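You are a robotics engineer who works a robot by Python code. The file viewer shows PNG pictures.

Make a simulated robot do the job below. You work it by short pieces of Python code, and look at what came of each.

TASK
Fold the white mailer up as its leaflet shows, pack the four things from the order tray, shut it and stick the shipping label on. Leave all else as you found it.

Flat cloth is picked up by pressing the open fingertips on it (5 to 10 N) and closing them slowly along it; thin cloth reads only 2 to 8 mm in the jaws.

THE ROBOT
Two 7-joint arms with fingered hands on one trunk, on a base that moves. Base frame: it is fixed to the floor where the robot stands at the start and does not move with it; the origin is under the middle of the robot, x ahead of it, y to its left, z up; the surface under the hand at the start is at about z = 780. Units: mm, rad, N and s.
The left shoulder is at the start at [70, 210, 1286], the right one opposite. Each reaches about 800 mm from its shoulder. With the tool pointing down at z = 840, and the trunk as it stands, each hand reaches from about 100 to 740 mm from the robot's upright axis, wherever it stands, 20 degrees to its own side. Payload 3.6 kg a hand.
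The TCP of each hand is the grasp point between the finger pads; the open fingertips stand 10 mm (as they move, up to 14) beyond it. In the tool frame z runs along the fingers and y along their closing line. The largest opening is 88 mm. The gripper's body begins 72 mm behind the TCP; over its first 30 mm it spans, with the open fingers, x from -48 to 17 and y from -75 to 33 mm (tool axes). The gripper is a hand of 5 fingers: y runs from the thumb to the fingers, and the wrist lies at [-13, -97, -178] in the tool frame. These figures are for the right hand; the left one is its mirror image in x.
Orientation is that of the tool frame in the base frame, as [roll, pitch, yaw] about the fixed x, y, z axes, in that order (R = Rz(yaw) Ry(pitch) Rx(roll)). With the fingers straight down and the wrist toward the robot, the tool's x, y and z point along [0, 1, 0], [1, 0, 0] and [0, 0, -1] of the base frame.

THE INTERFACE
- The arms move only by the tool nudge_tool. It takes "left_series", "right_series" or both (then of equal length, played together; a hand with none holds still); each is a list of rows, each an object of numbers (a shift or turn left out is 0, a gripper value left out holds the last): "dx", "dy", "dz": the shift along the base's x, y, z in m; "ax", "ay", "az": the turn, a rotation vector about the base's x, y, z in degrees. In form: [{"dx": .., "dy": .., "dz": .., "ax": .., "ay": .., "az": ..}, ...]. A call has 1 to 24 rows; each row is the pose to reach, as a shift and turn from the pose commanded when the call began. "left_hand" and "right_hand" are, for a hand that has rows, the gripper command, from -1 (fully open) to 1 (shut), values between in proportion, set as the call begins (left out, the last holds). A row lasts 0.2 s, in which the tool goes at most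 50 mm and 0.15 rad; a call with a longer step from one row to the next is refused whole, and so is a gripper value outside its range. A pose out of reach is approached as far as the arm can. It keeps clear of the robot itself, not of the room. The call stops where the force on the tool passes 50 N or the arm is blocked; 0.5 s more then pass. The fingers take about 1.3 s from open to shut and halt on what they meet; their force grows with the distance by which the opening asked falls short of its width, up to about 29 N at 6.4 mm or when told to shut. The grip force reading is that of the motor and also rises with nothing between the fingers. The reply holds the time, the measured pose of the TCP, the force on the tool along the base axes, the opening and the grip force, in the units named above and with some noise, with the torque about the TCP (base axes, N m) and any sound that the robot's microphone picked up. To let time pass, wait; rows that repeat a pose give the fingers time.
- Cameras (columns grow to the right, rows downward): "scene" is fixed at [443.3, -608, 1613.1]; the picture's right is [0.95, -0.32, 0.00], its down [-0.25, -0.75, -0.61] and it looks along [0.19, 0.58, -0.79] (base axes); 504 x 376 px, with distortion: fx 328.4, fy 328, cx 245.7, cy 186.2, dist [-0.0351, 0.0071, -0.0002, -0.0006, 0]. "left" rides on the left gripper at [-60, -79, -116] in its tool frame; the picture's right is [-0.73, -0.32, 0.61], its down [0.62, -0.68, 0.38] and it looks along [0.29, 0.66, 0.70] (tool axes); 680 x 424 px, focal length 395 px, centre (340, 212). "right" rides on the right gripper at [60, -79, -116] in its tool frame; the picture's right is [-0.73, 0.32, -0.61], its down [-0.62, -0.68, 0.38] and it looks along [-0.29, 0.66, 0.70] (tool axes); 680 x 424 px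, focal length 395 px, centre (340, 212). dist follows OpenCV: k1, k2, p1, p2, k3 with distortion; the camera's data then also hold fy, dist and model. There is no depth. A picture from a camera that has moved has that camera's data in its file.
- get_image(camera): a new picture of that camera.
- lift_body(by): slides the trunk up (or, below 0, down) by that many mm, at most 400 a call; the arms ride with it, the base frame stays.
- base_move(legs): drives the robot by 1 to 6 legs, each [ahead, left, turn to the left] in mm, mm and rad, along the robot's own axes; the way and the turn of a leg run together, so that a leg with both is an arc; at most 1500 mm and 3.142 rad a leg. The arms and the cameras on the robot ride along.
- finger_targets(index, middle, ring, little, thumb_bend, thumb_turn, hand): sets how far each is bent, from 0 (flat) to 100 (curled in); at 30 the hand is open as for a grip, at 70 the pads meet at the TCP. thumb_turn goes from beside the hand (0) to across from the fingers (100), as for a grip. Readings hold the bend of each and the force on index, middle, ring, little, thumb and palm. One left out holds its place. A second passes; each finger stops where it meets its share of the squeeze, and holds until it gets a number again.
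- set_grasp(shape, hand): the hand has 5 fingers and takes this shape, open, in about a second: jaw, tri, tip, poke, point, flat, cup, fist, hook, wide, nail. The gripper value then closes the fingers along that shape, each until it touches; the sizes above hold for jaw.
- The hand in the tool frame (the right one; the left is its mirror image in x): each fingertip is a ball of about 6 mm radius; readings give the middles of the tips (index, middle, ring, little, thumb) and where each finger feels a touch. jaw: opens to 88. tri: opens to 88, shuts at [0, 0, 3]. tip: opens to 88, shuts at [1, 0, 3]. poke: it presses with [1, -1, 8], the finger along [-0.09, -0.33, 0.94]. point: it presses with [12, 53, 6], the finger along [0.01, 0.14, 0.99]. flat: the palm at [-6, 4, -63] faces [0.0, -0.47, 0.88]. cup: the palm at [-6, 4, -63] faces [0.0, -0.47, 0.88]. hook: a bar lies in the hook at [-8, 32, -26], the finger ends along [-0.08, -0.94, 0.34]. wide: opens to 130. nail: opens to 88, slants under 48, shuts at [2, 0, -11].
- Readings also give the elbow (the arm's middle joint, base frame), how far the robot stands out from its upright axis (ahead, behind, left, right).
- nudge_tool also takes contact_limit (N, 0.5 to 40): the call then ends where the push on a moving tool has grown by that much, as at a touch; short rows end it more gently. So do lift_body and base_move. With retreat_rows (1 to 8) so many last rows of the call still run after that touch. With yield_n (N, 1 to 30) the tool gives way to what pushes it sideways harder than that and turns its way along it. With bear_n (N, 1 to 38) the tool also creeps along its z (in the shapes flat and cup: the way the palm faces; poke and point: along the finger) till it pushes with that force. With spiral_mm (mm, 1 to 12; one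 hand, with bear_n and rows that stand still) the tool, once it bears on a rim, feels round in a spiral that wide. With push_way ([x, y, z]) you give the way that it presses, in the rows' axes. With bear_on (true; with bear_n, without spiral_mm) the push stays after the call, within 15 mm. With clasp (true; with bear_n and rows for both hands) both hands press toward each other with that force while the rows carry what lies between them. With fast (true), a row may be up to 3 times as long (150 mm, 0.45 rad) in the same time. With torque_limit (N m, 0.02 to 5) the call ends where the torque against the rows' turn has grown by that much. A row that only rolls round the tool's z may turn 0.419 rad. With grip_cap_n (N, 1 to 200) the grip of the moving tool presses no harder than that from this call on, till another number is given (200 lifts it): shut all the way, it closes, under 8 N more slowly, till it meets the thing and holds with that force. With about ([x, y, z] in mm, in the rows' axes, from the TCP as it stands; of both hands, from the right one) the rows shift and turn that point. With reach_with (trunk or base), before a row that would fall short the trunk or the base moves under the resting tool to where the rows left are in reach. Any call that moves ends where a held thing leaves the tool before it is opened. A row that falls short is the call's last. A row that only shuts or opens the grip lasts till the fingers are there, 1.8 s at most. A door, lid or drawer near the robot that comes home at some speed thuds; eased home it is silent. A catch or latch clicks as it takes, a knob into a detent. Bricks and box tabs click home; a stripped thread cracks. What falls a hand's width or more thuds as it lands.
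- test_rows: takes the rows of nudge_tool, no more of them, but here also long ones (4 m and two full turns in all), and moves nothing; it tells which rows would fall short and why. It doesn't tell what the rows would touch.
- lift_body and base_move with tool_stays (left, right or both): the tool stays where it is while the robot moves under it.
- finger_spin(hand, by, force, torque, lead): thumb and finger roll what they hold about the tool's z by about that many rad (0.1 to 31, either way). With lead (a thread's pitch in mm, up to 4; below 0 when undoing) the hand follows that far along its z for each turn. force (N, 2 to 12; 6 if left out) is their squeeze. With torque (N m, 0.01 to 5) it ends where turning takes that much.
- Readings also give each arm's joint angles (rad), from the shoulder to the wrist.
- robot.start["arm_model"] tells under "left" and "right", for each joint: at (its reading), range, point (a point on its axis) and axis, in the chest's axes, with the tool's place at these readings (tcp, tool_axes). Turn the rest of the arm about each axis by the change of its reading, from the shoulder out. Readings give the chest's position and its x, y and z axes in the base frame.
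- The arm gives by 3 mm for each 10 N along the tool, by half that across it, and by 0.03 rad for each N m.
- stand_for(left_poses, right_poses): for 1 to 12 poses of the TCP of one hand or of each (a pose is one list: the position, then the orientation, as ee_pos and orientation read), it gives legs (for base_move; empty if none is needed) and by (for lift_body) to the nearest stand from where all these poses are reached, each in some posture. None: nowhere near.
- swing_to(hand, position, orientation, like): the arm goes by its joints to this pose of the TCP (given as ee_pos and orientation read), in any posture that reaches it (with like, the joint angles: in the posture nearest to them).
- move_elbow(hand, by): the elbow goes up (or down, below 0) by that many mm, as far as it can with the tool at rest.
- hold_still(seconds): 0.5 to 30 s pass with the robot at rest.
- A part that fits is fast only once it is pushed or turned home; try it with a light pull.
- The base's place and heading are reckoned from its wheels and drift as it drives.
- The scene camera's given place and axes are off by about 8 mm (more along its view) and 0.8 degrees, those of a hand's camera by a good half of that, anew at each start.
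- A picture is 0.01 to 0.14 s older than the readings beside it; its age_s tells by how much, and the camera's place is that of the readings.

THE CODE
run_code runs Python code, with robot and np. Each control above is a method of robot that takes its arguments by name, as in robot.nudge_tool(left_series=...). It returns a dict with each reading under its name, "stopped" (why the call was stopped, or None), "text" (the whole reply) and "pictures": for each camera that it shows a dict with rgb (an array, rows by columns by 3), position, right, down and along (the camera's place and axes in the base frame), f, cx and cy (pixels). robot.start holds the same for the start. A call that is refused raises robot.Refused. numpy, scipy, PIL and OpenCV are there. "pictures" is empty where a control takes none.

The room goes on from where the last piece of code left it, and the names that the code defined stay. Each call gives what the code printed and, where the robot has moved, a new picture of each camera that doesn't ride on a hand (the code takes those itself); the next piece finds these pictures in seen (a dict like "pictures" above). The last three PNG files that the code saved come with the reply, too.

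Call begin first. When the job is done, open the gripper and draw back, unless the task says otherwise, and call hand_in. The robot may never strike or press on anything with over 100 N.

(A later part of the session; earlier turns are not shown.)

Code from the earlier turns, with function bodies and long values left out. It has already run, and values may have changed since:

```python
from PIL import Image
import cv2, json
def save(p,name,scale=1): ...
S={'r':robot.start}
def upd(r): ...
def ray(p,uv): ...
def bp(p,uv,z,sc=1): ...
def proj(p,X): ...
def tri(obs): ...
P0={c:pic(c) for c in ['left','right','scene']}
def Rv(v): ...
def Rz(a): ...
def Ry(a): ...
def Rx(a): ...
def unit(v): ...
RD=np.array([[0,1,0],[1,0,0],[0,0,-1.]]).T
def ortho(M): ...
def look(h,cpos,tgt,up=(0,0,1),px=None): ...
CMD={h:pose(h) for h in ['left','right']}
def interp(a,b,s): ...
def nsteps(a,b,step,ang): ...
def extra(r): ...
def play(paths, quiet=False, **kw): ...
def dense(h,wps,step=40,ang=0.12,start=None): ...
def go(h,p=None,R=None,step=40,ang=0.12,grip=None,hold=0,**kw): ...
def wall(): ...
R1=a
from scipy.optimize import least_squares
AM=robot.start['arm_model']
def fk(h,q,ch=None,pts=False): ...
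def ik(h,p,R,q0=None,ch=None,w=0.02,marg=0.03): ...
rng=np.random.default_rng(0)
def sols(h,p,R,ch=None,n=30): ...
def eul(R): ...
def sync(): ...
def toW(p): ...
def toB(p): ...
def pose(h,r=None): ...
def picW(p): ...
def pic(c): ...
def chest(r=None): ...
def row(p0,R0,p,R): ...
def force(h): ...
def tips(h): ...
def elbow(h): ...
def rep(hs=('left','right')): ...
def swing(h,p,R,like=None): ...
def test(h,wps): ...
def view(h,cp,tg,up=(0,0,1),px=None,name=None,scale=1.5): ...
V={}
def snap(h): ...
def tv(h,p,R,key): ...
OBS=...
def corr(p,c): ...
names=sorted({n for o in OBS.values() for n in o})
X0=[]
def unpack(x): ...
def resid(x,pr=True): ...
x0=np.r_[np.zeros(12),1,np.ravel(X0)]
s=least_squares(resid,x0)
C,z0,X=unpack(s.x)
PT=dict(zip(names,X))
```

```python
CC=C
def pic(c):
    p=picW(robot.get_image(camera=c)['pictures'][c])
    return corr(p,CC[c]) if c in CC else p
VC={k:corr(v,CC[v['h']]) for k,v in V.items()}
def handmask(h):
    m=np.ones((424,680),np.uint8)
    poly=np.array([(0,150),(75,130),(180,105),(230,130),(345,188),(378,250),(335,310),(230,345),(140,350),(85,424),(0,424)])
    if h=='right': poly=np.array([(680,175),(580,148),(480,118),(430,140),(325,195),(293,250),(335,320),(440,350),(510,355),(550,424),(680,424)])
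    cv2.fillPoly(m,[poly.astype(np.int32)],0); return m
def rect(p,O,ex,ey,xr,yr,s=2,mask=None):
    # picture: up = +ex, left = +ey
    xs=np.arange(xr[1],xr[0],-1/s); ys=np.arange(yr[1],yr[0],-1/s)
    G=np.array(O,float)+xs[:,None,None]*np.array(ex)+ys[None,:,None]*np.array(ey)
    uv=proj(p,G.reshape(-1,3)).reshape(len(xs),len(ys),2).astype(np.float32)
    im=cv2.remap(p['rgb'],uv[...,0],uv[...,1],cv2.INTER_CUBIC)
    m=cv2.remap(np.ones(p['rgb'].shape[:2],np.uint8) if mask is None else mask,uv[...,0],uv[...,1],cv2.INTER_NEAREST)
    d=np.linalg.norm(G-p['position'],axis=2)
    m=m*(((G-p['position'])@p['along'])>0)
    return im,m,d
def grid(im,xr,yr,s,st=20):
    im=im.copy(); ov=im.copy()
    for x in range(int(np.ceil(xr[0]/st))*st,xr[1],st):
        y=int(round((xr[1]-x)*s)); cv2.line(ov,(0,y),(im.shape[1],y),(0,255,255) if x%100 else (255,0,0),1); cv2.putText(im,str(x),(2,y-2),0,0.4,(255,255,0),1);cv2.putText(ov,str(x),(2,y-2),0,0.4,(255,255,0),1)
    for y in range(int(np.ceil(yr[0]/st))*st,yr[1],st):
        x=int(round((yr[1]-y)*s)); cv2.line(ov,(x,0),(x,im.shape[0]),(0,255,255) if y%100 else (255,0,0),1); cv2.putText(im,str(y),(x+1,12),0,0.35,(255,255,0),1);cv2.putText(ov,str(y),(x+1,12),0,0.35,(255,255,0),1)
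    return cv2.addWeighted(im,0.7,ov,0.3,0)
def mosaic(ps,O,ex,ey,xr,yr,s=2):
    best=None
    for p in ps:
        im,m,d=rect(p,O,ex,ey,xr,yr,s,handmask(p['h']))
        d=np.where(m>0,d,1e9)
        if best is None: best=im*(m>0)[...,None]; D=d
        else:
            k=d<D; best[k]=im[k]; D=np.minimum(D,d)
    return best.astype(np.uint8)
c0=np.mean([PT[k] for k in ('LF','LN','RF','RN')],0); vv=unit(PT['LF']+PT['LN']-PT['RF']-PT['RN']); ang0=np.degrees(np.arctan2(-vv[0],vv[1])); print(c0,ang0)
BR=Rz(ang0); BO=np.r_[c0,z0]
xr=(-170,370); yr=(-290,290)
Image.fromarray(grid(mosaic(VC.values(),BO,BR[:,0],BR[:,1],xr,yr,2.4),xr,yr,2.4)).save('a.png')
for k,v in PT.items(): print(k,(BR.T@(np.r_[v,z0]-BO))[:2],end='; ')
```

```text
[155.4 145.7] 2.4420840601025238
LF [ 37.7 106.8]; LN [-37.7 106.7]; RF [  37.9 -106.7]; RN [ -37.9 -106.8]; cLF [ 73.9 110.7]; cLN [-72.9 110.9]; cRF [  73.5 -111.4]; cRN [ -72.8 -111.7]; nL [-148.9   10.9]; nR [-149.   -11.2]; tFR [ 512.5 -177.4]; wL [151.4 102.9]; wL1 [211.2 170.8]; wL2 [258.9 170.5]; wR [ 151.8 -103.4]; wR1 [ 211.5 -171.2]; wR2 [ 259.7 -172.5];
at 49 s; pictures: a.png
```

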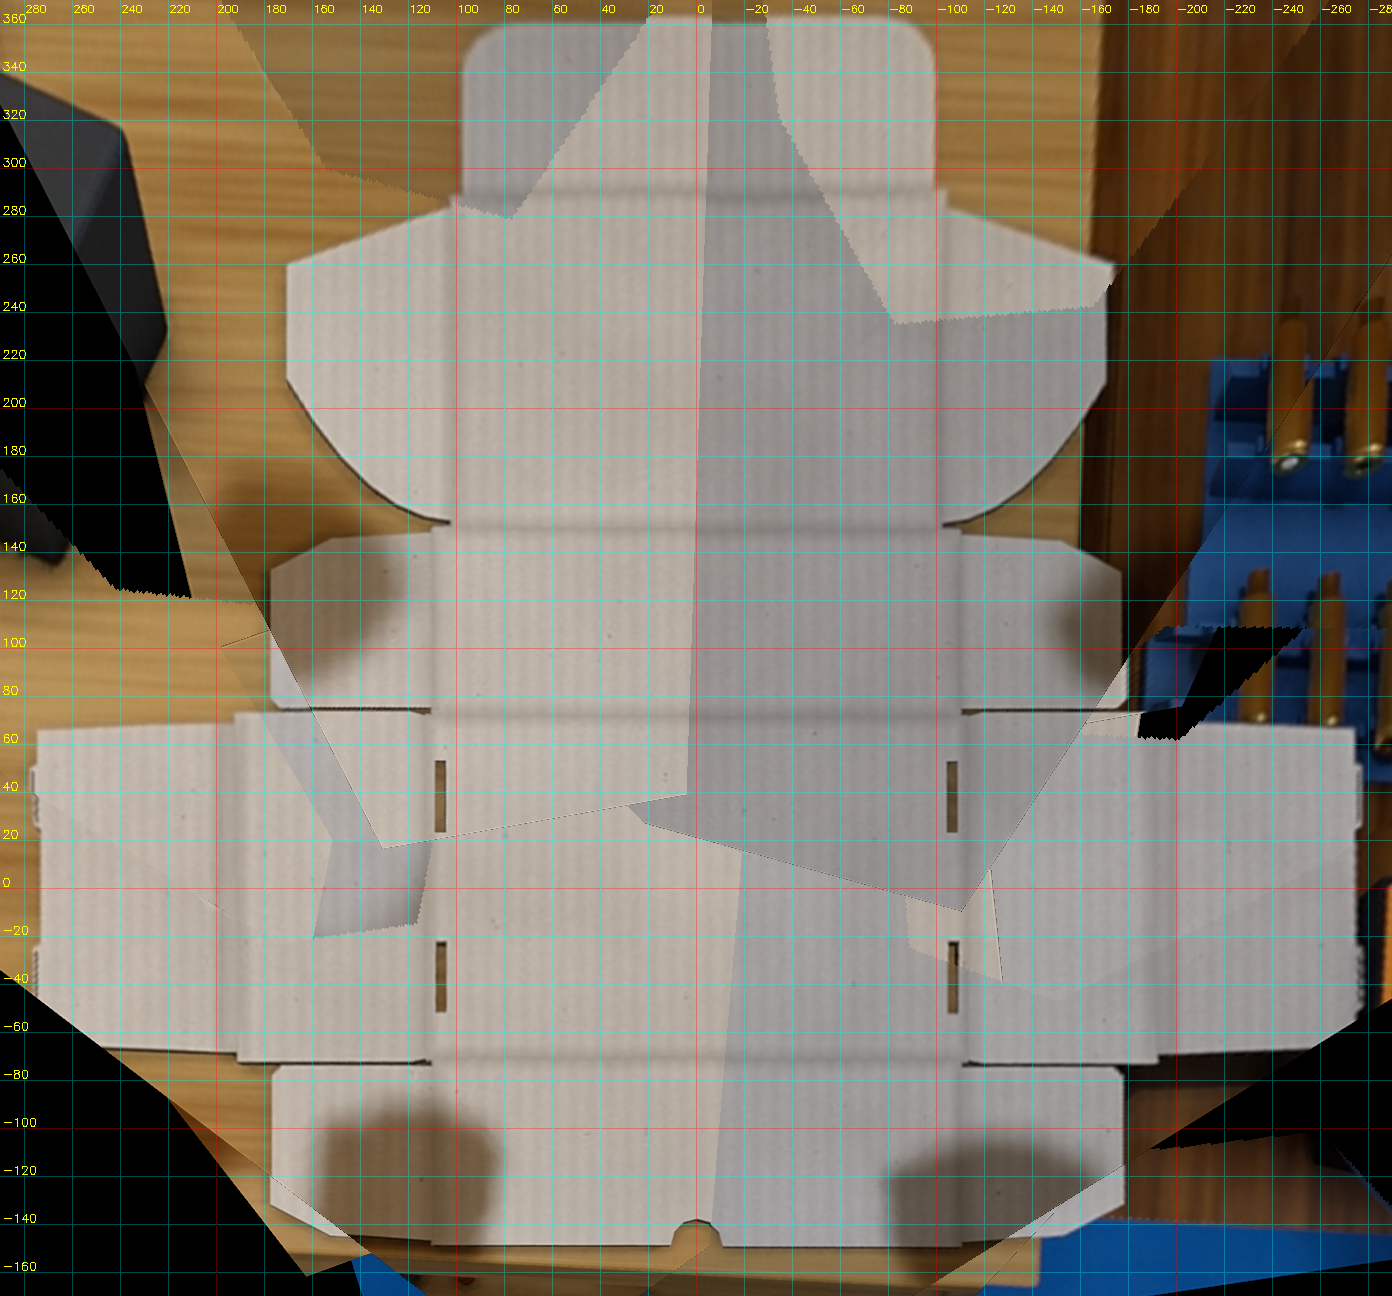

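```python
go('left',np.array([130,260,200.]),Rz(0)@Ry(-10)@RD)
FT={}
def fing(h,**kw):
    r=upd(robot.finger_targets(hand=h,**kw)); return r
fing('left',thumb_bend=0,thumb_turn=0)
for b in [0,15,30,45,60,70,85,100]:
    r=fing('left',index=b,middle=b,ring=b,little=b)
    FT[b]=np.array(r['left_fingertips']); print(b,r['left_bend'],r['left_fingertips'])
fing('left',index=0,middle=0,ring=0,little=0)
for tt in [0,50,100]:
    for tb in [0,30,70,100]:
        r=fing('left',thumb_bend=tb,thumb_turn=tt); print(tt,tb,r['left_bend'][4:],r['left_fingertips'][4])
```

```text
left: pos [133.8 260.6 200.4] err [3.8 0.6 0.4] 0.4deg F [0.8 0.2 1. ] w 0.1 ff [0.0, 0.1, 0.1, 0.1, 0.1, 0.0] elb [-234.  326.  205.]
0 [75.0, 72.0, 73.0, 76.0, 0.0, 3.0] [[-5.7, 11.5, -17.4], [7.7, 15.1, -11.0], [22.4, 10.5, -16.1], [36.3, 3.8, -25.5], [-90.3, -38.9, -76.5]]
15 [41.0, 25.0, 31.0, 38.0, 0.0, 3.0] [[-6.2, 41.2, -3.7], [8.5, 58.3, -1.5], [24.3, 50.9, -3.4], [37.8, 42.4, -16.4], [-90.3, -38.9, -76.5]]
30 [35.0, 30.0, 30.0, 31.0, 0.0, 3.0] [[-5.3, 43.3, 3.8], [9.4, 50.4, 2.6], [22.6, 50.1, 0.3], [37.1, 47.4, -15.8], [-90.3, -38.9, -76.5]]
45 [44.0, 45.0, 45.0, 44.0, 0.0, 3.0] [[-5.7, 34.5, 4.2], [9.2, 35.0, 3.0], [23.0, 33.7, 0.5], [36.9, 35.6, -9.7], [-90.3, -38.9, -76.5]]
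60 [60.0, 60.0, 59.0, 46.0, 0.0, 3.0] [[-5.1, 17.2, 4.2], [8.9, 17.3, 4.0], [22.5, 18.5, 0.9], [40.9, 32.4, -9.0], [-90.3, -38.9, -76.5]]
70 [70.0, 70.0, 70.0, 61.0, 0.0, 3.0] [[-4.7, 5.9, 3.0], [9.0, 5.7, 2.8], [22.5, 7.2, 0.6], [39.5, 14.2, -8.2], [-90.3, -38.9, -76.5]]
85 [81.0, 84.0, 84.0, 73.0, 0.0, 3.0] [[-4.9, -11.1, -13.2], [7.9, -10.5, -22.0], [20.6, -13.1, -23.6], [33.7, 0.0, -11.8], [-90.3, -38.9, -76.5]]
100 [93.0, 99.0, 99.0, 87.0, 0.0, 3.0] [[-3.9, -13.2, -36.4], [8.0, -7.1, -46.7], [21.3, -9.3, -51.0], [26.3, -17.2, -33.4], [-90.3, -38.9, -76.5]]
0 0 [0.0, 3.0] [-90.3, -38.9, -76.5]
0 30 [29.0, 1.0] [-90.1, -24.2, -67.5]
0 70 [78.0, 14.0] [-78.0, 12.2, -51.3]
0 100 [100.0, 2.0] [-33.0, 36.4, -43.8]
50 0 [8.0, 46.0] [-62.0, -59.4, -26.0]
50 30 [32.0, 53.0] [-59.5, -47.7, -17.9]
50 70 [9.0, 46.0] [-53.5, -12.8, -9.3]
50 100 [98.0, 25.0] [-30.6, 30.0, -30.1]
100 0 [6.0, 70.0] [-38.6, -65.9, -12.9]
100 30 [31.0, 98.0] [0.0, -49.8, 0.9]
100 70 [32.0, 100.0] [0.7, -13.4, 4.2]
100 100 [90.0, 78.0] [-6.9, 22.0, -10.7]
at 79 s; pictures: scene
```

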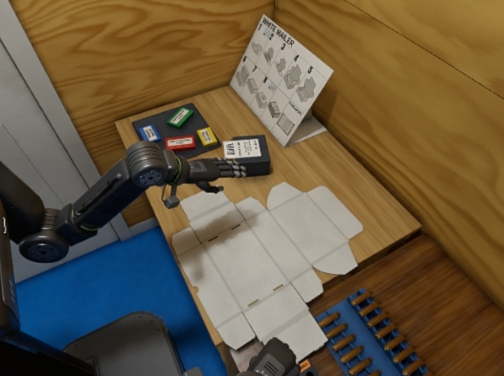

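```python
def wait(t=0.5): return upd(robot.hold_still(seconds=t))
def settle(h,n=6):
    for i in range(n):
        a=np.array(S['r'][h+'_fingertips']); wait(0.5)
        if np.abs(np.array(S['r'][h+'_fingertips'])-a).max()<1.8: break
    return S['r']
def fing(h,**kw):
    upd(robot.finger_targets(hand=h,**kw)); return settle(h)
def shape(h,s):
    upd(robot.set_grasp(shape=s,hand=h)); return settle(h)
go('left',np.array([150,240,170.]),RD)
fing('left',thumb_bend=0,thumb_turn=0)
for b in [0,10,20,30,70,85,100]:
    r=fing('left',index=b,middle=b,ring=b,little=b)
    FT[b]=np.array(r['left_fingertips']); print(b,r['left_bend'],r['left_fingertips'])
p,R=look('right',np.array([110,-40,260.]),[120,240,240],px=(200,170)); print(p)
q,e,a,P=ik('right',p,R); print(q,e,a)
test('right',[(p,R)])
```

```text
left: pos [133.3 259.9 199.4] err [-16.7  19.9  29.4] 9.8deg F [ 0.4 -0.3 -0.1] w 37.3 ff [0.1, 0.1, 0.0, 0.0, 0.0, 0.0] elb [-238.  323.  208.]
0 [0.0, 0.0, 0.0, 0.0, 0.0, 1.0] [[-10.0, 81.2, -20.2], [9.8, 88.9, -16.1], [27.1, 81.7, -20.1], [46.4, 64.3, -31.2], [-89.5, -39.5, -75.1]]
10 [10.0, 10.0, 9.0, 9.0, 0.0, 1.0] [[-8.4, 72.1, -12.5], [9.0, 76.5, -6.1], [26.2, 72.8, -10.5], [42.8, 59.2, -24.6], [-89.5, -39.5, -75.1]]
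20 [19.0, 20.0, 20.0, 21.0, 0.0, 1.0] [[-5.7, 61.1, -2.8], [9.2, 63.6, -0.1], [24.4, 62.0, -4.1], [38.3, 53.0, -19.2], [-89.5, -39.5, -75.1]]
30 [30.0, 30.0, 30.0, 32.0, 0.0, 1.0] [[-5.0, 49.7, 1.3], [9.1, 50.4, 3.4], [23.5, 50.3, 0.2], [37.1, 46.2, -14.6], [-89.5, -39.5, -75.1]]
70 [70.0, 70.0, 70.0, 61.0, 0.0, 1.0] [[-4.9, 5.7, 2.8], [9.8, 5.7, 3.4], [23.1, 7.4, -0.1], [40.1, 14.0, -8.4], [-89.5, -39.5, -75.1]]
85 [85.0, 85.0, 85.0, 86.0, 0.0, 1.0] [[-3.5, -13.6, -21.7], [7.8, -11.0, -23.4], [21.1, -13.0, -25.9], [29.2, -11.9, -31.5], [-89.5, -39.5, -75.1]]
100 [100.0, 100.0, 100.0, 100.0, 0.0, 1.0] [[-4.4, -5.6, -49.5], [8.3, -5.7, -48.3], [21.0, -8.0, -52.9], [31.2, -8.9, -56.9], [-89.5, -39.5, -75.1]]
[162.6  94.  206.6]
[ 1.1  0.6 -1.8  1.1  0.2  1.   1.6] 0.0741642696336914 0.03129789635043045
every row is in reach
at 96 s; pictures: scene
```

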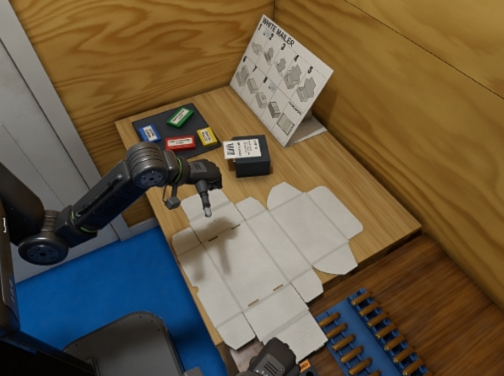

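```python
print(S['r']['text'])
sync()
r=robot.test_rows(left_series=[row(*CMD['left'],np.array([150,240,170.]),RD)]); print(r['text'])
```

```text
clock: 95.7
left_ee_pos: [529.2, -149.3, 979.4]
left_orientation: [2.971, 0.001, 1.755]
left_wrist_force: [0.0, -0.5, 1.0]
left_mean force: [-0.01, 0.05, -0.13]
left_ft_torque: [-0.01, 0.01, 0.01]
left_grip_width: 81.2
left_grasp_force: 0.1
left_shape: fingers
left_bend: [100.0, 100.0, 100.0, 100.0, 0.0, 1.0]
left_finger forces: [0.0, 0.1, 0.1, 0.1, 0.1, 0.1]
left_fingertips: [[-4.4, -5.6, -49.5], [8.3, -5.7, -48.3], [21.0, -8.0, -52.9], [31.2, -8.9, -56.9], [-89.5, -39.5, -75.1]]
left_joint angles: [0.058, -0.162, -0.258, 2.126, -0.307, -1.407, 0.143]
left_elbow: [152.8, -154.4, 987.7]
right_ee_pos: [528.7, -532.3, 980.3]
right_orientation: [2.968, -0.001, 2.099]
right_wrist_force: [-0.3, -0.2, 0.6]
right_mean force: [0.0, -0.36, 0.06]
right_ft_torque: [0.0, -0.01, 0.02]
right_grip_width: 0.1
right_grasp_force: 0.0
right_shape: fist
right_bend: [100.0, 100.0, 100.0, 100.0, 86.0, 85.0]
right_finger forces: [0.0, 0.0, 0.1, 0.0, 0.0, 0.0]
right_fingertips: [[3.9, -4.1, -47.7], [-8.1, -5.7, -47.5], [-21.8, -7.3, -52.7], [-31.5, -8.0, -55.7], [14.9, 15.6, -16.6]]
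right_joint angles: [0.942, 1.515, -1.494, 2.274, 0.443, -0.541, 0.99]
right_elbow: [261.0, -814.4, 1260.4]
trunk travel left (down, up): [-822.0, 118.0]
robot x, y, heading: [67.5, -329.3, 0.175]
stands out: [512.0, 267.0, 270.0, 583.0]
chest position: [68.2, -329.5, 1286.7]
chest axes: [[0.9852, 0.1716, -0.0016], [-0.1716, 0.9852, 0.0014], [0.0018, -0.0011, 1.0]]
left hand would fall short: row 1 (row 1: the arm would meet the robot's body; short by 39.0 mm and 0.175 rad; another posture of the arm reaches the last pose; with reach_with the robot looks for a place from which the rows are in reach)
left fingertips at the last pose, as now bent (base frame): [[545.0, -172.0, 998.0], [542.0, -160.0, 997.0], [537.0, -148.0, 1002.0], [536.0, -138.0, 1005.0], [527.0, -262.0, 1024.0]]
at 96 s; pictures: scene
```

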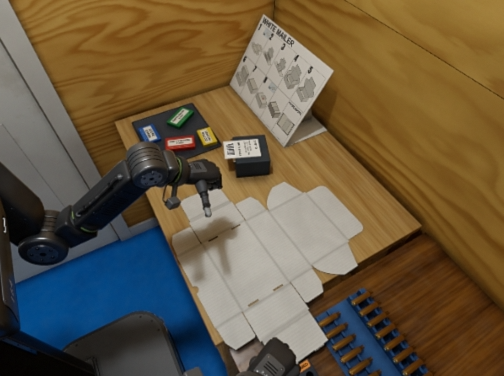

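```python
KNOWN=set(robot.start.keys())|{'left_mean force','right_mean force'}
def extra(r):
    L=[l for l in r['text'].split('\n') if l.split(':')[0] not in KNOWN and 'joints allow a turn' not in l and l.strip()]
    return ' | '.join(L)
class Short(Exception): pass
class Stop(Exception): pass
def play(paths,quiet=False,check=True,okstop=False,**kw):
    hs=list(paths); n=len(paths[hs[0]]); i=0
    while i<n:
        j=min(n,i+24)
        args={h+'_series':[row(*CMD[h],*q) for q in paths[h][i:j]] for h in hs}
        if check:
            t=robot.test_rows(**args)['text']
            if 'fall short' in t: raise Short(t.split('\nleft fingertips')[0].split('\nright fingertips')[0])
        r=upd(robot.nudge_tool(**args,**kw))
        ex=extra(r)
        if ex.strip() and (not quiet or r['stopped']): print('  >>',ex)
        if r['stopped']:
            print('STOPPED:',r['stopped'])
            for h in hs: CMD[h]=pose(h)
            if not okstop: rep(hs); raise Stop(r['stopped'])
            break
        for h in hs: CMD[h]=(paths[h][j-1][0].copy(),paths[h][j-1][1].copy())
        if any(k in kw for k in ('bear_n','yield_n')):
            for h in hs: CMD[h]=pose(h)
        i=j
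    return r
def melb(h,by):
    r=upd(robot.move_elbow(hand=h,by=by)); print(extra(r),r['stopped'],r[h+'_joint angles'],elbow(h))
melb('left',90)
go('left',np.array([150,260,170.]),RD)
fing('left',index=0,thumb_bend=100,thumb_turn=100)
go('right',p,R)
H1=pic('right'); H1['lt']=pose('left'); save(H1,'a.png',2); print(S['r']['left_fingertips'])
```

```text
left hand out of reach, approached as far as the arm can: row 1 None [0.058, -0.162, -0.258, 2.126, -0.307, -1.407, 0.143] [-237.8  322.8  207.7]
Traceback (most recent call last):
  File "code23", line 32, in <module>
    go('left',np.array([150,260,170.]),RD)
    ~~^^^^^^^^^^^^^^^^^^^^^^^^^^^^^^^^^^^^
  File "code3", line 70, in go
    r=play({h:d},**kw); rep([h]); return r
  File "code23", line 15, in play
    if 'fall short' in t: raise Short(t.split('\nleft fingertips')[0].split('\nright fingertips')[0])
                          ^^^^^^^^^^^^^^^^^^^^^^^^^^^^^^^^^^^^^^^^^^^^^^^^^^^^^^^^^^^^^^^^^^^^^^^^^^^
Short: left hand would fall short: row 1, 2 (row 1: the arm would meet the robot's body; short by 17.0 mm and 0.087 rad; another posture of the arm reaches the last pose; with reach_with the robot looks for a place from which the rows are in reach)
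at 96 s; pictures: scene
```

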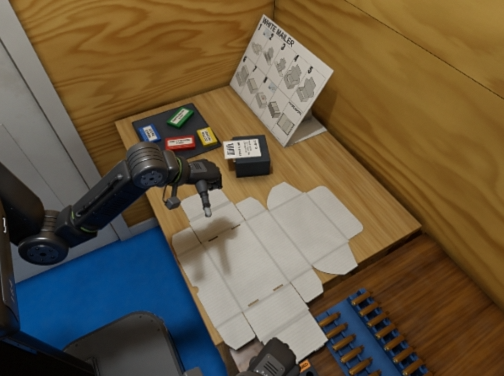

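```python
def best(h,p,R,ch=None,n=25,show=False):
    ch=ch or chest(); sg=1 if h=='left' else -1
    rg=np.array(AM[h]['range']); out=[]
    for k in range(n):
        q0=np.array([rng.uniform(0,1.4),rng.uniform(0.3,1.4),rng.uniform(-2,0),1.8,rng.uniform(-1.5,1.5),rng.uniform(-1.2,0.8),rng.uniform(-1.5,2)])
        q,e,a,P=ik(h,np.array(p,float),R,q0,ch,w=0.002)
        if e<1.5 and a<1:
            m=np.min(np.minimum(q-rg[:,0],rg[:,1]-q)); el=ch[1].T@(P[3]-ch[0])
            out.append((min(m,0.5)-0.002*max(0,330-sg*el[1])-0.001*max(0,el[2]+60),q,P,m))
    out.sort(key=lambda x:-x[0])
    if show:
        for s_,q,P,m in out[:show]: print(np.round(q,2).tolist(),P[3].round(),round(m,2))
    return out[0][1] if out else None
pl=np.array([150,260,170.])
q=best('left',pl,RD,show=5)
swing('left',pl,RD,q)
```

```text
[1.3, 0.66, -1.77, 1.94, -2.59, 1.24, -1.58] [-34. 539. 432.] 0.18
[1.23, 0.67, -1.69, 1.94, 0.54, -1.26, 1.51] [-39. 541. 418.] 0.15
[1.11, 0.67, -1.55, 1.94, -2.64, 1.31, -1.72] [-51. 542. 393.] 0.1
[1.06, 0.67, -1.49, 1.94, 0.48, -1.33, 1.38] [-55. 542. 384.] 0.08
[1.05, 0.67, -1.48, 1.94, 0.48, -1.34, 1.37] [-57. 542. 381.] 0.08
 None [1.283, 0.665, -1.756, 1.951, -2.597, 1.253, -1.59]
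left: pos [150.4 260.4 171.7] err [0.4 0.4 1.7] 0.1deg F [0.5 0.5 0. ] w 81.2 ff [0.0, 0.1, 0.0, 0.1, 0.0, 0.1] elb [-34. 543. 428.]
at 100 s; pictures: scene
```

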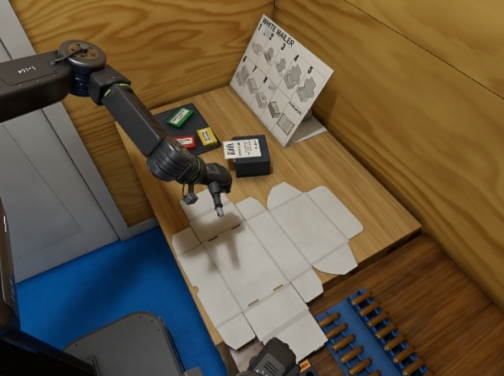

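```python
def best(h,p,R,ch=None,n=20,show=False):
    ch=ch or chest(); sg=1 if h=='left' else -1
    rg=np.array(AM[h]['range']); out=[]
    for k in range(n):
        q0=np.array([rng.uniform(0,1.4),rng.uniform(0.3,1.4),rng.uniform(-2,0),1.8,rng.uniform(-1.,1.),rng.uniform(-1.2,0.3),rng.uniform(-1.5,2)])
        q,e,a,P=ik(h,np.array(p,float),R,q0,ch,w=0.002)
        if e<1.5 and a<1 and abs(q[4])<2.1:
            m=np.min(np.minimum(q-rg[:,0],rg[:,1]-q)); el=ch[1].T@(P[3]-ch[0])
            out.append((min(m,0.5)-0.002*max(0,330-sg*el[1])-0.001*max(0,el[2]+60),q,P,m))
    out.sort(key=lambda x:-x[0])
    if show:
        for s_,q,P,m in out[:show]: print(np.round(q,2).tolist(),P[3].round(),round(m,2))
    return out[0][1] if out else None
swing('left',pl,RD,[1.3,0.66,-1.77,1.94,0.55,-1.24,1.55])
fing('left',index=0,thumb_bend=100,thumb_turn=100)
go('right',p,R)
H1=pic('right'); H1['lt']=pose('left'); save(H1,'a.png',2); print(S['r']['left_fingertips'])
```

```text
None [1.234, 0.67, -1.689, 1.951, 0.539, -1.274, 1.511]
left: pos [150.4 260.6 169.6] err [ 0.4  0.6 -0.4] 0.2deg F [-0.9  0.2 -0.5] w 81.2 ff [0.0, 0.0, 0.0, 0.0, 0.1, 0.0] elb [-40. 545. 419.]
right: pos [160.2  90.7 203.9] err [-2.4 -3.3 -2.7] 0.3deg F [-0.3  0.2 -0.5] w 0.1 ff [0.0, 0.0, 0.0, 0.0, 0.0, 0.0] elb [ -99. -190.  309.]
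[[-10.0, 80.9, -20.6], [8.3, -5.7, -48.3], [21.0, -8.0, -52.9], [31.2, -8.9, -56.9], [-9.8, 30.5, -28.5]]
at 110 s; pictures: scene, a.png
```

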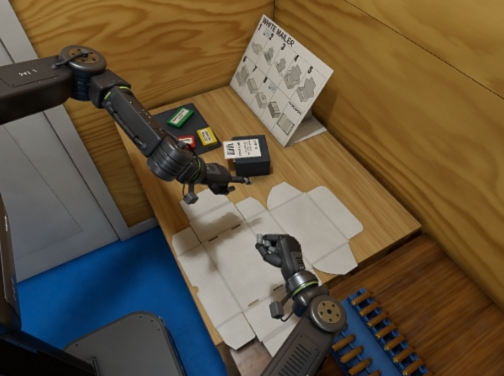

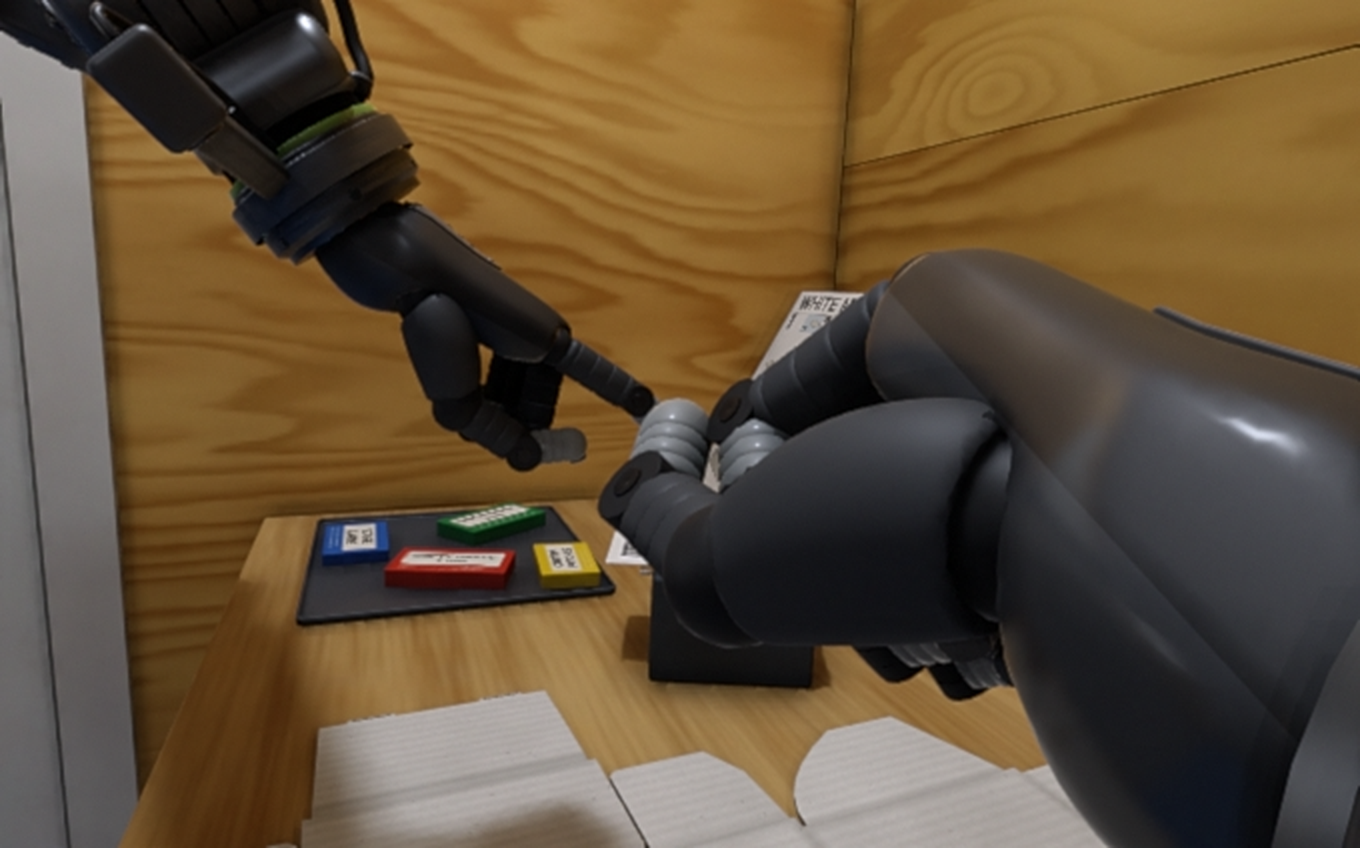

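```python
go('left',np.array([85,270,190.]),RD)
HP={}
def prof(key):
    a=pic('right'); t,Rl=pose('left'); a['lt']=(t,Rl); a['tips']=np.array(S['r']['left_fingertips']); HP[key]=a
    xr=(-30,230); yr=(-110,160)
    im,m,d=rect(a,t+Rl[:,0]*0,-Rl[:,2],-Rl[:,1],xr,yr,2.2)
    im=grid((im*m[...,None]).astype(np.uint8),xr,yr,2.2); cv2.putText(im,key,(400,60),0,0.8,(255,255,255),2); return im
ims=[prof('idx0')]
fing('left',index=0,middle=0,ring=0,little=0,thumb_bend=0,thumb_turn=0); ims.append(prof('flat'))
shape('left','jaw'); ims.append(prof('jaw'))
fing('left',index=70,middle=70,ring=70,little=70,thumb_bend=70); ims.append(prof('shut'))
shape('left','point'); ims.append(prof('point')); print(S['r']['left_bend'],S['r']['left_fingertips'])
shape('left','nail'); ims.append(prof('nail')); print(S['r']['left_bend'],S['r']['left_fingertips'])
Image.fromarray(np.vstack([np.hstack(ims[:3]),np.hstack(ims[3:])])).save('a.png')
```

```text
left: pos [ 84.7 273.2 187.4] err [-0.3  3.2 -2.6] 0.2deg F [ 0.1  0.1 -0.8] w 35.5 ff [0.1, 0.1, 0.0, 0.0, 0.1, 0.0] elb [-52. 564. 443.]
[29.0, 100.0, 100.0, 100.0, 98.0, 87.0] [[-10.9, 52.8, -0.1], [7.9, -5.0, -47.2], [21.0, -8.3, -53.0], [30.8, -8.6, -56.2], [-14.7, 27.0, -23.1]]
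[31.0, 93.0, 95.0, 96.0, 33.0, 97.0] [[0.9, 49.3, 2.7], [6.7, -3.1, -39.8], [20.2, -5.7, -47.8], [29.7, -7.1, -52.5], [-1.2, -49.9, 0.7]]
at 125 s; pictures: scene, a.png
```

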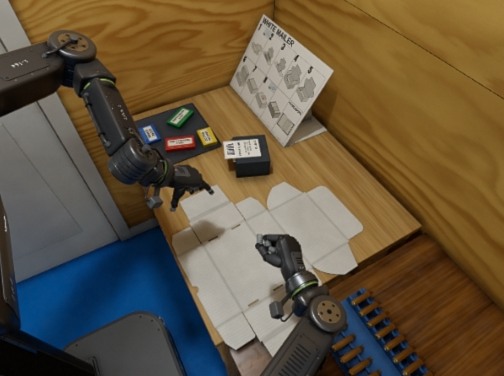

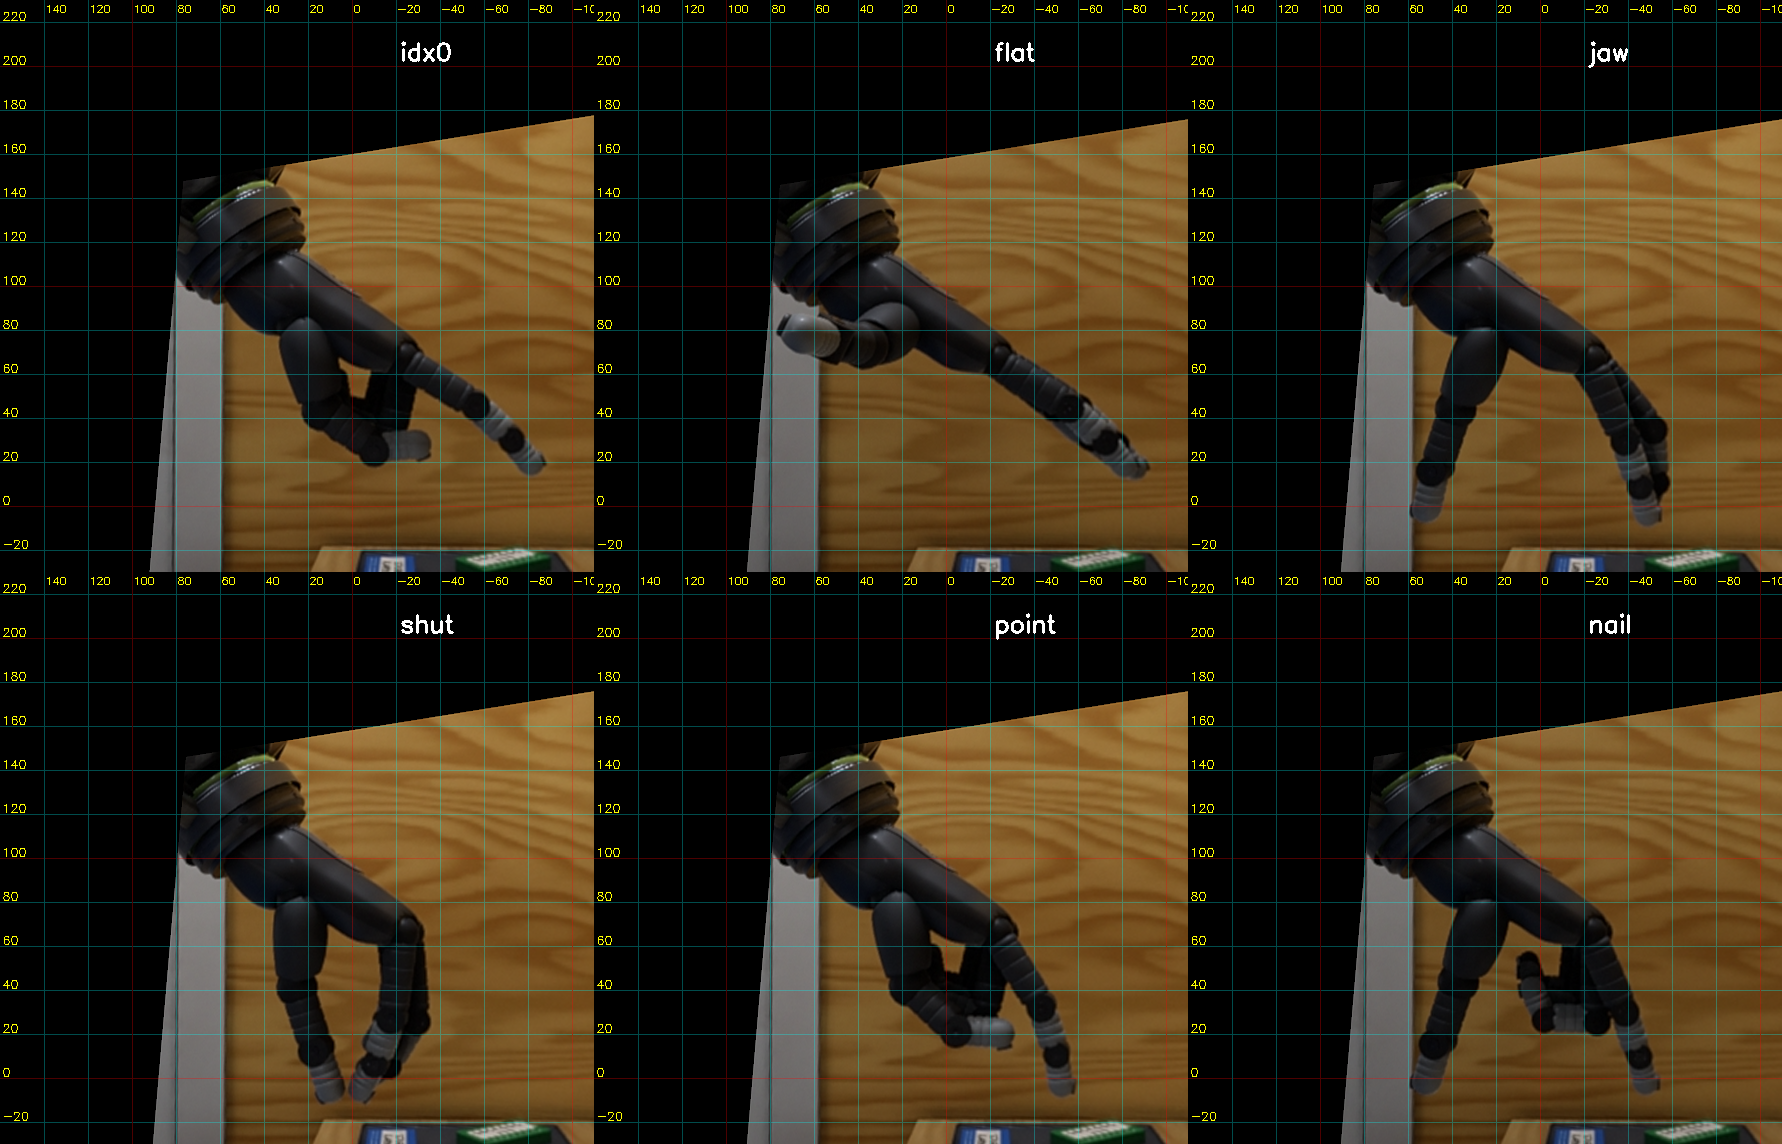

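```python
# ---- mailer model. box frame: x=u (to the lid), y=v (left), z up, origin mid-plane of base
def mir(P): return [(a,-b) for a,b in P]
PAN={} # name:(parent,hinge point,axis,poly)
PAN['base']=(None,None,None,[(-71.5,-112.5),(71.5,-112.5),(71.5,112.5),(-71.5,112.5)])
PAN['F']=('base',(-71.5,0),(0,1),[(-71.5,-110),(-71.5,110),(-149,110),(-149,11),(-141,7.5),(-138,0),(-141,-7.5),(-149,-11),(-149,-110)])
PAN['B']=('base',(71.5,0),(0,-1),[(71.5,-110),(150,-110),(150,110),(71.5,110)])
PAN['lid']=('B',(150,0),(0,-1),[(150,-103.5),(289.5,-103.5),(289.5,103.5),(150,103.5)])
PAN['tuck']=('lid',(289.5,0),(0,-1),[(289.5,-98),(343,-98),(355,-93),(361,-80),(361,80),(355,93),(343,98),(289.5,98)])
ear=[(74.5,110),(147.5,110),(145,152),(131.5,177.5),(79,177.5),(74.5,173)]
wing=[(152,103),(155,117),(163,131),(182,151),(211.5,171),(259.5,171),(284,103)]
for s_,g in (('L',1),('R',-1)):
    m=(lambda P:P) if g==1 else mir
    PAN['eB'+s_]=('B',(0,110*g),(g,0),m(ear))
    PAN['eF'+s_]=('F',(0,110*g),(g,0),m([(-a+0.7,b) for a,b in ear]))
    PAN['w'+s_]=('lid',(0,103*g),(g,0),m(wing))
    PAN['S'+s_]=('base',(0,112.5*g),(g,0),m([(-72.5,112.5),(72.5,112.5),(72.5,192),(-72.5,192)]))
    PAN['P'+s_]=('S'+s_,(0,192*g),(g,0),m([(-69,192),(69,192),(69,197.5),(-69,197.5)]))
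    PAN['I'+s_]=('P'+s_,(0,197.5*g),(g,0),m([(-69,197.5),(69,197.5),(66,274),(52,274),(50,277),(26,277),(24,274),(-24,274),(-26,277),(-50,277),(-52,274),(-66,274)]))
BOX=dict(x=c0[0],y=c0[1],z=1.5,yaw=ang0,**{k:0. for k in PAN if k!='base'})
def ptf(n,B=None):
    B=B or BOX
    if n=='base': return Rz(B['yaw']),np.array([B['x'],B['y'],B['z']])
    par,hp,ax,_=PAN[n]; R,t=ptf(par,B); hp=np.r_[hp,0.]; Rh=Rv(np.r_[ax,0.]*B[n])
    return R@Rh,t+R@(hp-Rh@hp)
def ppt(n,u,v,w=0,B=None):
    R,t=ptf(n,B); return R@np.array([u,v,w],float)+t
def poly(n,B=None):
    R,t=ptf(n,B); return np.c_[np.array(PAN[n][3]),np.zeros(len(PAN[n][3]))]@R.T+t
def over(p,B=None,scale=2,name=None,pts=None):
    im=np.array(Image.fromarray(p['rgb']).resize((int(p['rgb'].shape[1]*scale),int(p['rgb'].shape[0]*scale)),Image.LANCZOS)); ov=im.copy()
    for n in PAN:
        P=poly(n,B)
        for a,b in zip(P,np.roll(P,-1,0)):
            L=a+(b-a)*np.linspace(0,1,8)[:,None]
            if (((L-p['position'])@p['along'])<25).any(): continue
            uv=(proj(p,L)+.5)*scale-.5
            if np.abs(uv).max()>1e4: continue
            cv2.polylines(ov,[np.round(uv*8).astype(np.int32)],False,(255,0,0),1,cv2.LINE_AA,3)
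    if pts is not None:
        for uv in (proj(p,pts)+.5)*scale-.5: cv2.circle(ov,(int(uv[0]),int(uv[1])),4,(0,255,0),1)
    im=cv2.addWeighted(im,0.35,ov,0.65,0)
    if name: Image.fromarray(im).save(name)
    return im
# ---- hand model (right hand tool frame, mirrored for left)
MCP=np.array([[6,22,-67],[-9,27,-66],[-22,23,-68],[-35,14,-70.]])
FL=[(40,37),(43,39),(41,38),(34,31)]
def seg(a,b,ra,rb,tag,n=None):
    a=np.array(a,float);b=np.array(b,float); n=n or max(2,int(np.linalg.norm(b-a)/5)+1)
    return [(a+(b-a)*s,ra+(rb-ra)*s,tag) for s in np.linspace(0,1,n)]
def hmodel(tp):  # tp: fingertips in right-hand tool frame
    out=[]
    for i,nm in enumerate(['index','middle','ring','little']):
        a=MCP[i];t=np.array(tp[i],float);d=np.linalg.norm(t-a);l1,l2=FL[i]
        if d<45: l2=30
        e=(t-a)/d; nrm=unit(np.cross([1,0,0],e)); nrm=-nrm   # dorsal side
        x=np.clip((d*d+l1*l1-l2*l2)/(2*d),-l1,l1); y=np.sqrt(max(0,l1*l1-x*x))*0.8
        pip=a+e*x+nrm*y
        out+=seg(a,pip,8,7,nm+'1')+seg(pip,t,7,6.2,nm+'2')[:-2]+[(t,6.2,nm+'T')]
        out+=seg(a,[a[0]*0.6-5,-40,-100],10,15,'palm')
    tb=np.array([4,-22,-76.]);t=np.array(tp[4],float);d=np.linalg.norm(t-tb);e=(t-tb)/d
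    nrm=np.array([0.3,-1,0.]); nrm=unit(nrm-e*(nrm@e)); bul=np.sqrt(max(0,42**2-(d/2)**2))*0.85
    m1=tb+e*d*0.42+nrm*bul; m2=tb+e*d*0.8+nrm*bul*0.7
    out+=seg(tb,m1,13,9,'thumb1')+seg(m1,m2,8,7.5,'thumb2')+seg(m2,t,7.5,6.5,'thumb2')[:-1]+[(t,6.5,'thumbT')]
    out+=seg([-13,-56,-124],[-13,-75,-149],34,34,'flange',3)+[(np.array([-13,-97,-178.]),52,'wrist'),(np.array([63,-86,-124.]),24,'cam'),(np.array([35,-75,-125.]),12,'cam')]
    return np.array([o[0] for o in out]),np.array([o[1] for o in out]),[o[2] for o in out]
def tipsR(h,tp=None):
    tp=np.array(S['r'][h+'_fingertips'] if tp is None else tp,float)
    return tp*np.array([-1,1,1]) if h=='left' else tp
def hworld(h,p,R,tr=None):
    C_,r_,tg=hmodel(tipsR(h) if tr is None else tr)
    if h=='left': C_=C_*np.array([-1,1,1])
    return C_@R.T+p,r_,tg
def dpoly(X,n,B=None):
    R,t=ptf(n,B); L=(X-t)@R; P=np.array(PAN[n][3],float); Q=np.roll(P,-1,0); E=Q-P
    W_=L[:,None,:2]-P[None]; s=np.clip((W_*E).sum(2)/(E*E).sum(1),0,1)
    d=np.linalg.norm(W_-s[...,None]*E,axis=2).min(1)
    y=L[:,1:2]; cr=((P[:,1]>y)!=(Q[:,1]>y))&(L[:,0:1]<P[:,0]+(y-P[:,1])*E[:,0]/np.where(E[:,1]==0,1e-9,E[:,1]))
    d=np.where(cr.sum(1)%2==1,0,d); return np.sqrt(d*d+L[:,2]**2)-0.8
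def dbox(X,lo,hi,R=np.eye(3),t=np.zeros(3)):
    L=(X-t)@R; c=(np.array(lo)+hi)/2; h=(np.array(hi)-lo)/2; q=np.abs(L-c)-h
    return np.linalg.norm(np.maximum(q,0),axis=1)+np.minimum(q.max(1),0)
ENV={'table':([-3,-6,-30],[675,885,0.7]),'bench':([15,-900,-200],[675,-6,-35]),'disp':([235,375,0],[400,500,85])}
def clear(h,p,R,B=None,tr=None,lim=10,other=None):
    X,r_,tg=hworld(h,p,R,tr); out={}
    for n in list(PAN)+list(ENV):
        d=(dpoly(X,n,B) if n in PAN else dbox(X,*ENV[n]))-r_; i=d.argmin()
        if d[i]<lim: out[n]=(tg[i],round(float(d[i]),1))
    if other is not None:
        Y,r2,t2=other; D=np.linalg.norm(X[:,None]-Y[None],axis=2)-r_[:,None]-r2[None]; i,j=np.unravel_index(D.argmin(),D.shape)
        if D[i,j]<lim+15: out['other']=(tg[i]+'/'+t2[j],round(float(D[i,j]),1))
    return out
def drawhand(p,h,name,scale=2,im=None):
    im=over(p,scale=scale) if im is None else im
    X,r_,tg=hworld(h,*pose(h)); uv=(proj(p,X)+.5)*scale-.5; z=(X-p['position'])@p['along']
    for a,b,c in zip(uv,r_,z): cv2.circle(im,(int(a[0]),int(a[1])),int(b/c*p['f']*scale),(0,255,0),1)
    Image.fromarray(im).save(name)
drawhand(pic('right'),'left','a.png')
over(VC['l1'],name='b.png');
```

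```text
at 127 s; pictures: a.png, b.png
```

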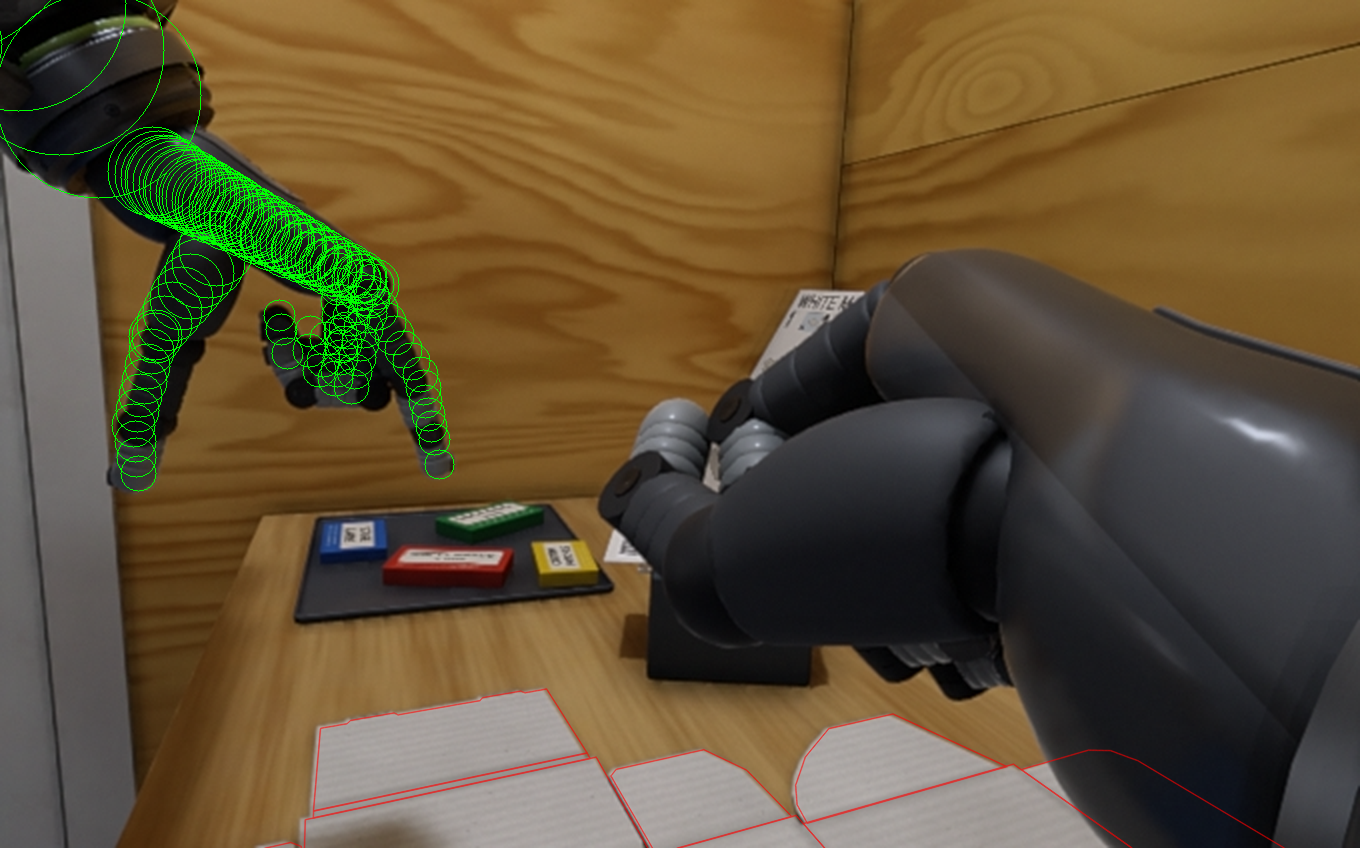

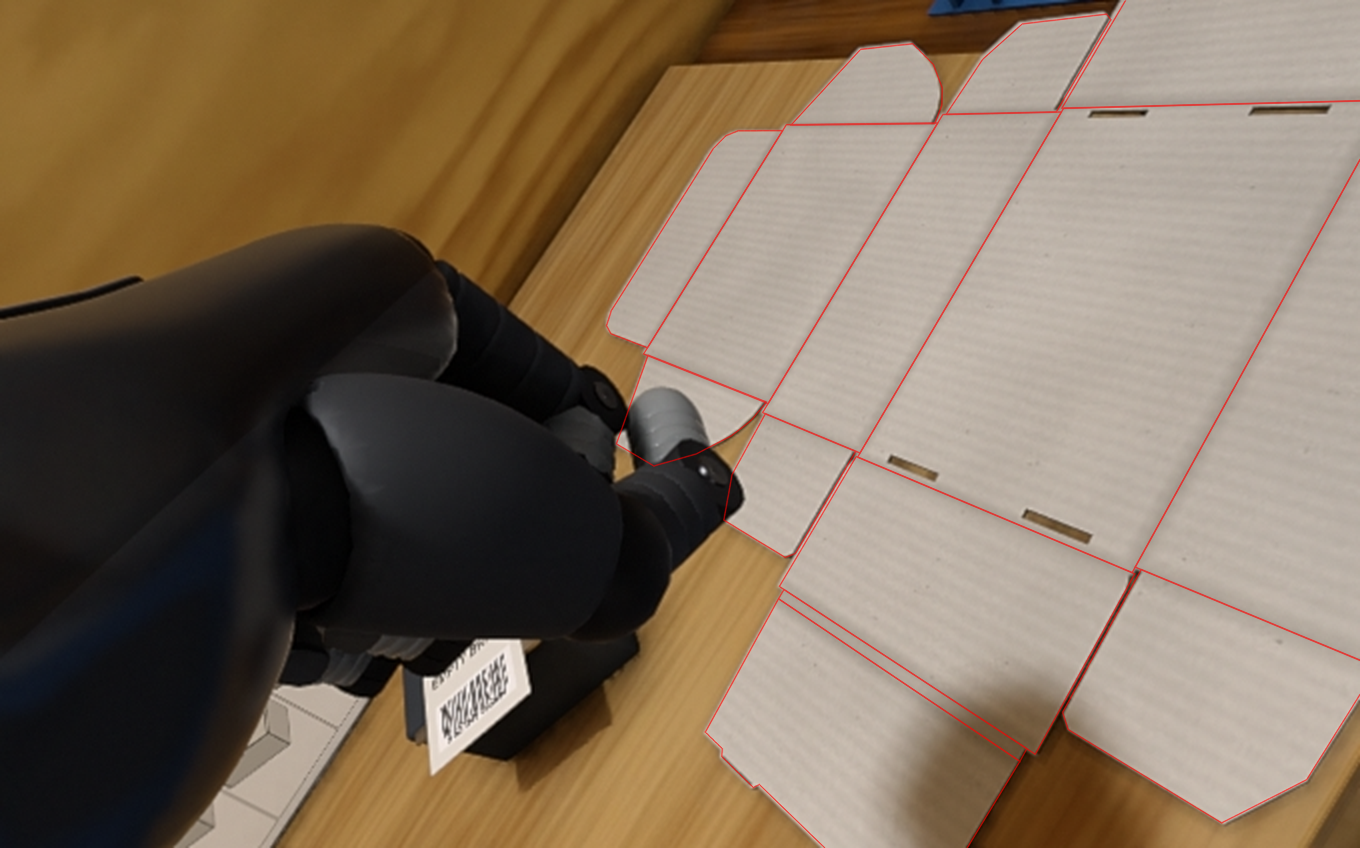

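```python
def u2(uv,s): return ((uv[0]+.5)/s-.5,(uv[1]+.5)/s-.5)
scW=picW(P0['scene'])
SO=dict(LN=(639,716),LF=(707,681),RN=(760,908),RF=(834,862),tFR=(1265,680),wL1=(820,561),wL2=(852,546),wR1=(1035,823),wR2=(1073,797),cLF=(735,658),cRF=(872,847),cRN=(731,937),wR=(938,800),wL=(805,628))
def rs(c):
    q=corr(scW,c); return np.r_[np.ravel([proj(q,np.r_[PT[n],z0])[0]-u2(uv,3) for n,uv in SO.items()]),c/np.array([10,10,14,1,1,1])*0.4]
s=least_squares(rs,np.zeros(6)); print(s.x,np.std(rs(s.x)[:-6])); CC['scene']=s.x
scC=corr(scW,s.x)
print('rack corner',tri([(VC['r1'],u2((1020,38),2)),(VC['r3'],u2((691,757),2)),(VC['l1'],u2((930,14),2)),(VC['l2'],u2((1029,94),2)),(scC,u2((1085,866),3))]))
R1c=corr(picW(R1),CC['right'])
print('block',tri([(VC['r4'],u2((905,745),2)),(R1c,u2((328,208),1.5)),(scC,u2((922,1078),3))]))
print('case tip',tri([(VC['r1'],u2((1100,18),2)),(VC['r3'],u2((748,797),2)),(VC['l2'],u2((1028,20),2))]))
print('table corner',bp(VC['r1'],(741,819),0,2),bp(VC['r1'],(751,772),0,2),bp(VC['r1'],(0,637),0,2),bp(VC['r3'],(510,730),0,2))
H=pic('right')
print('disp',bp(H,(648,678),0,2),bp(H,(809,685),0,2),bp(scC,(708,530),0,3),bp(scC,(810,520),0,3))
```

```text
[-10.1   3.8  -0.2  -0.    1.5  -0.6] 0.632570198899553
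rack corner (array([401.9, -64.9, -19.5]), [0.5, 1.9, 0.9, 0.7, 2.6])
block (array([ 164.8, -134.9,   10.6]), [1.7, 2.9, 1.6])
case tip (array([398.6, -88.3,  13.5]), [1.3, 1.3, 0.2])
table corner [-4.6 -5.   0. ] [14.4 -4.7  0. ] [  2.2 287.2   0. ] [305.5  -7.1  -0. ]
disp [277.6 418.6   0. ] [377.1 377.5   0. ] [278.3 419.8   0. ] [383.9 379.5   0. ]
at 129 s; pictures: none, as the robot has not moved
```

```python
go('right',np.array([90,-100,170.]),Rz(30)@RD)
A1=pic('right'); over(A1,name='a.png')
go('right',np.array([20,-170,130.]),Rz(10)@Ry(-10)@RD)
A2=pic('right'); over(A2,name='b.png');
```

```text
right: pos [  88.5 -103.5  170.1] err [-1.5 -3.5  0.1] 0.4deg F [-0.8 -0.2  0.2] w 0.1 ff [0.1, 0.0, 0.1, 0.1, 0.0, 0.0] elb [-207. -332.  441.]
right: pos [  18.  -174.1  128.6] err [-2.  -4.1 -1.4] 0.1deg F [0.3 0.6 0. ] w 0.1 ff [0.0, 0.0, 0.0, 0.0, 0.0, 0.1] elb [-272. -349.  483.]
at 136 s; pictures: scene, a.png, b.png
```

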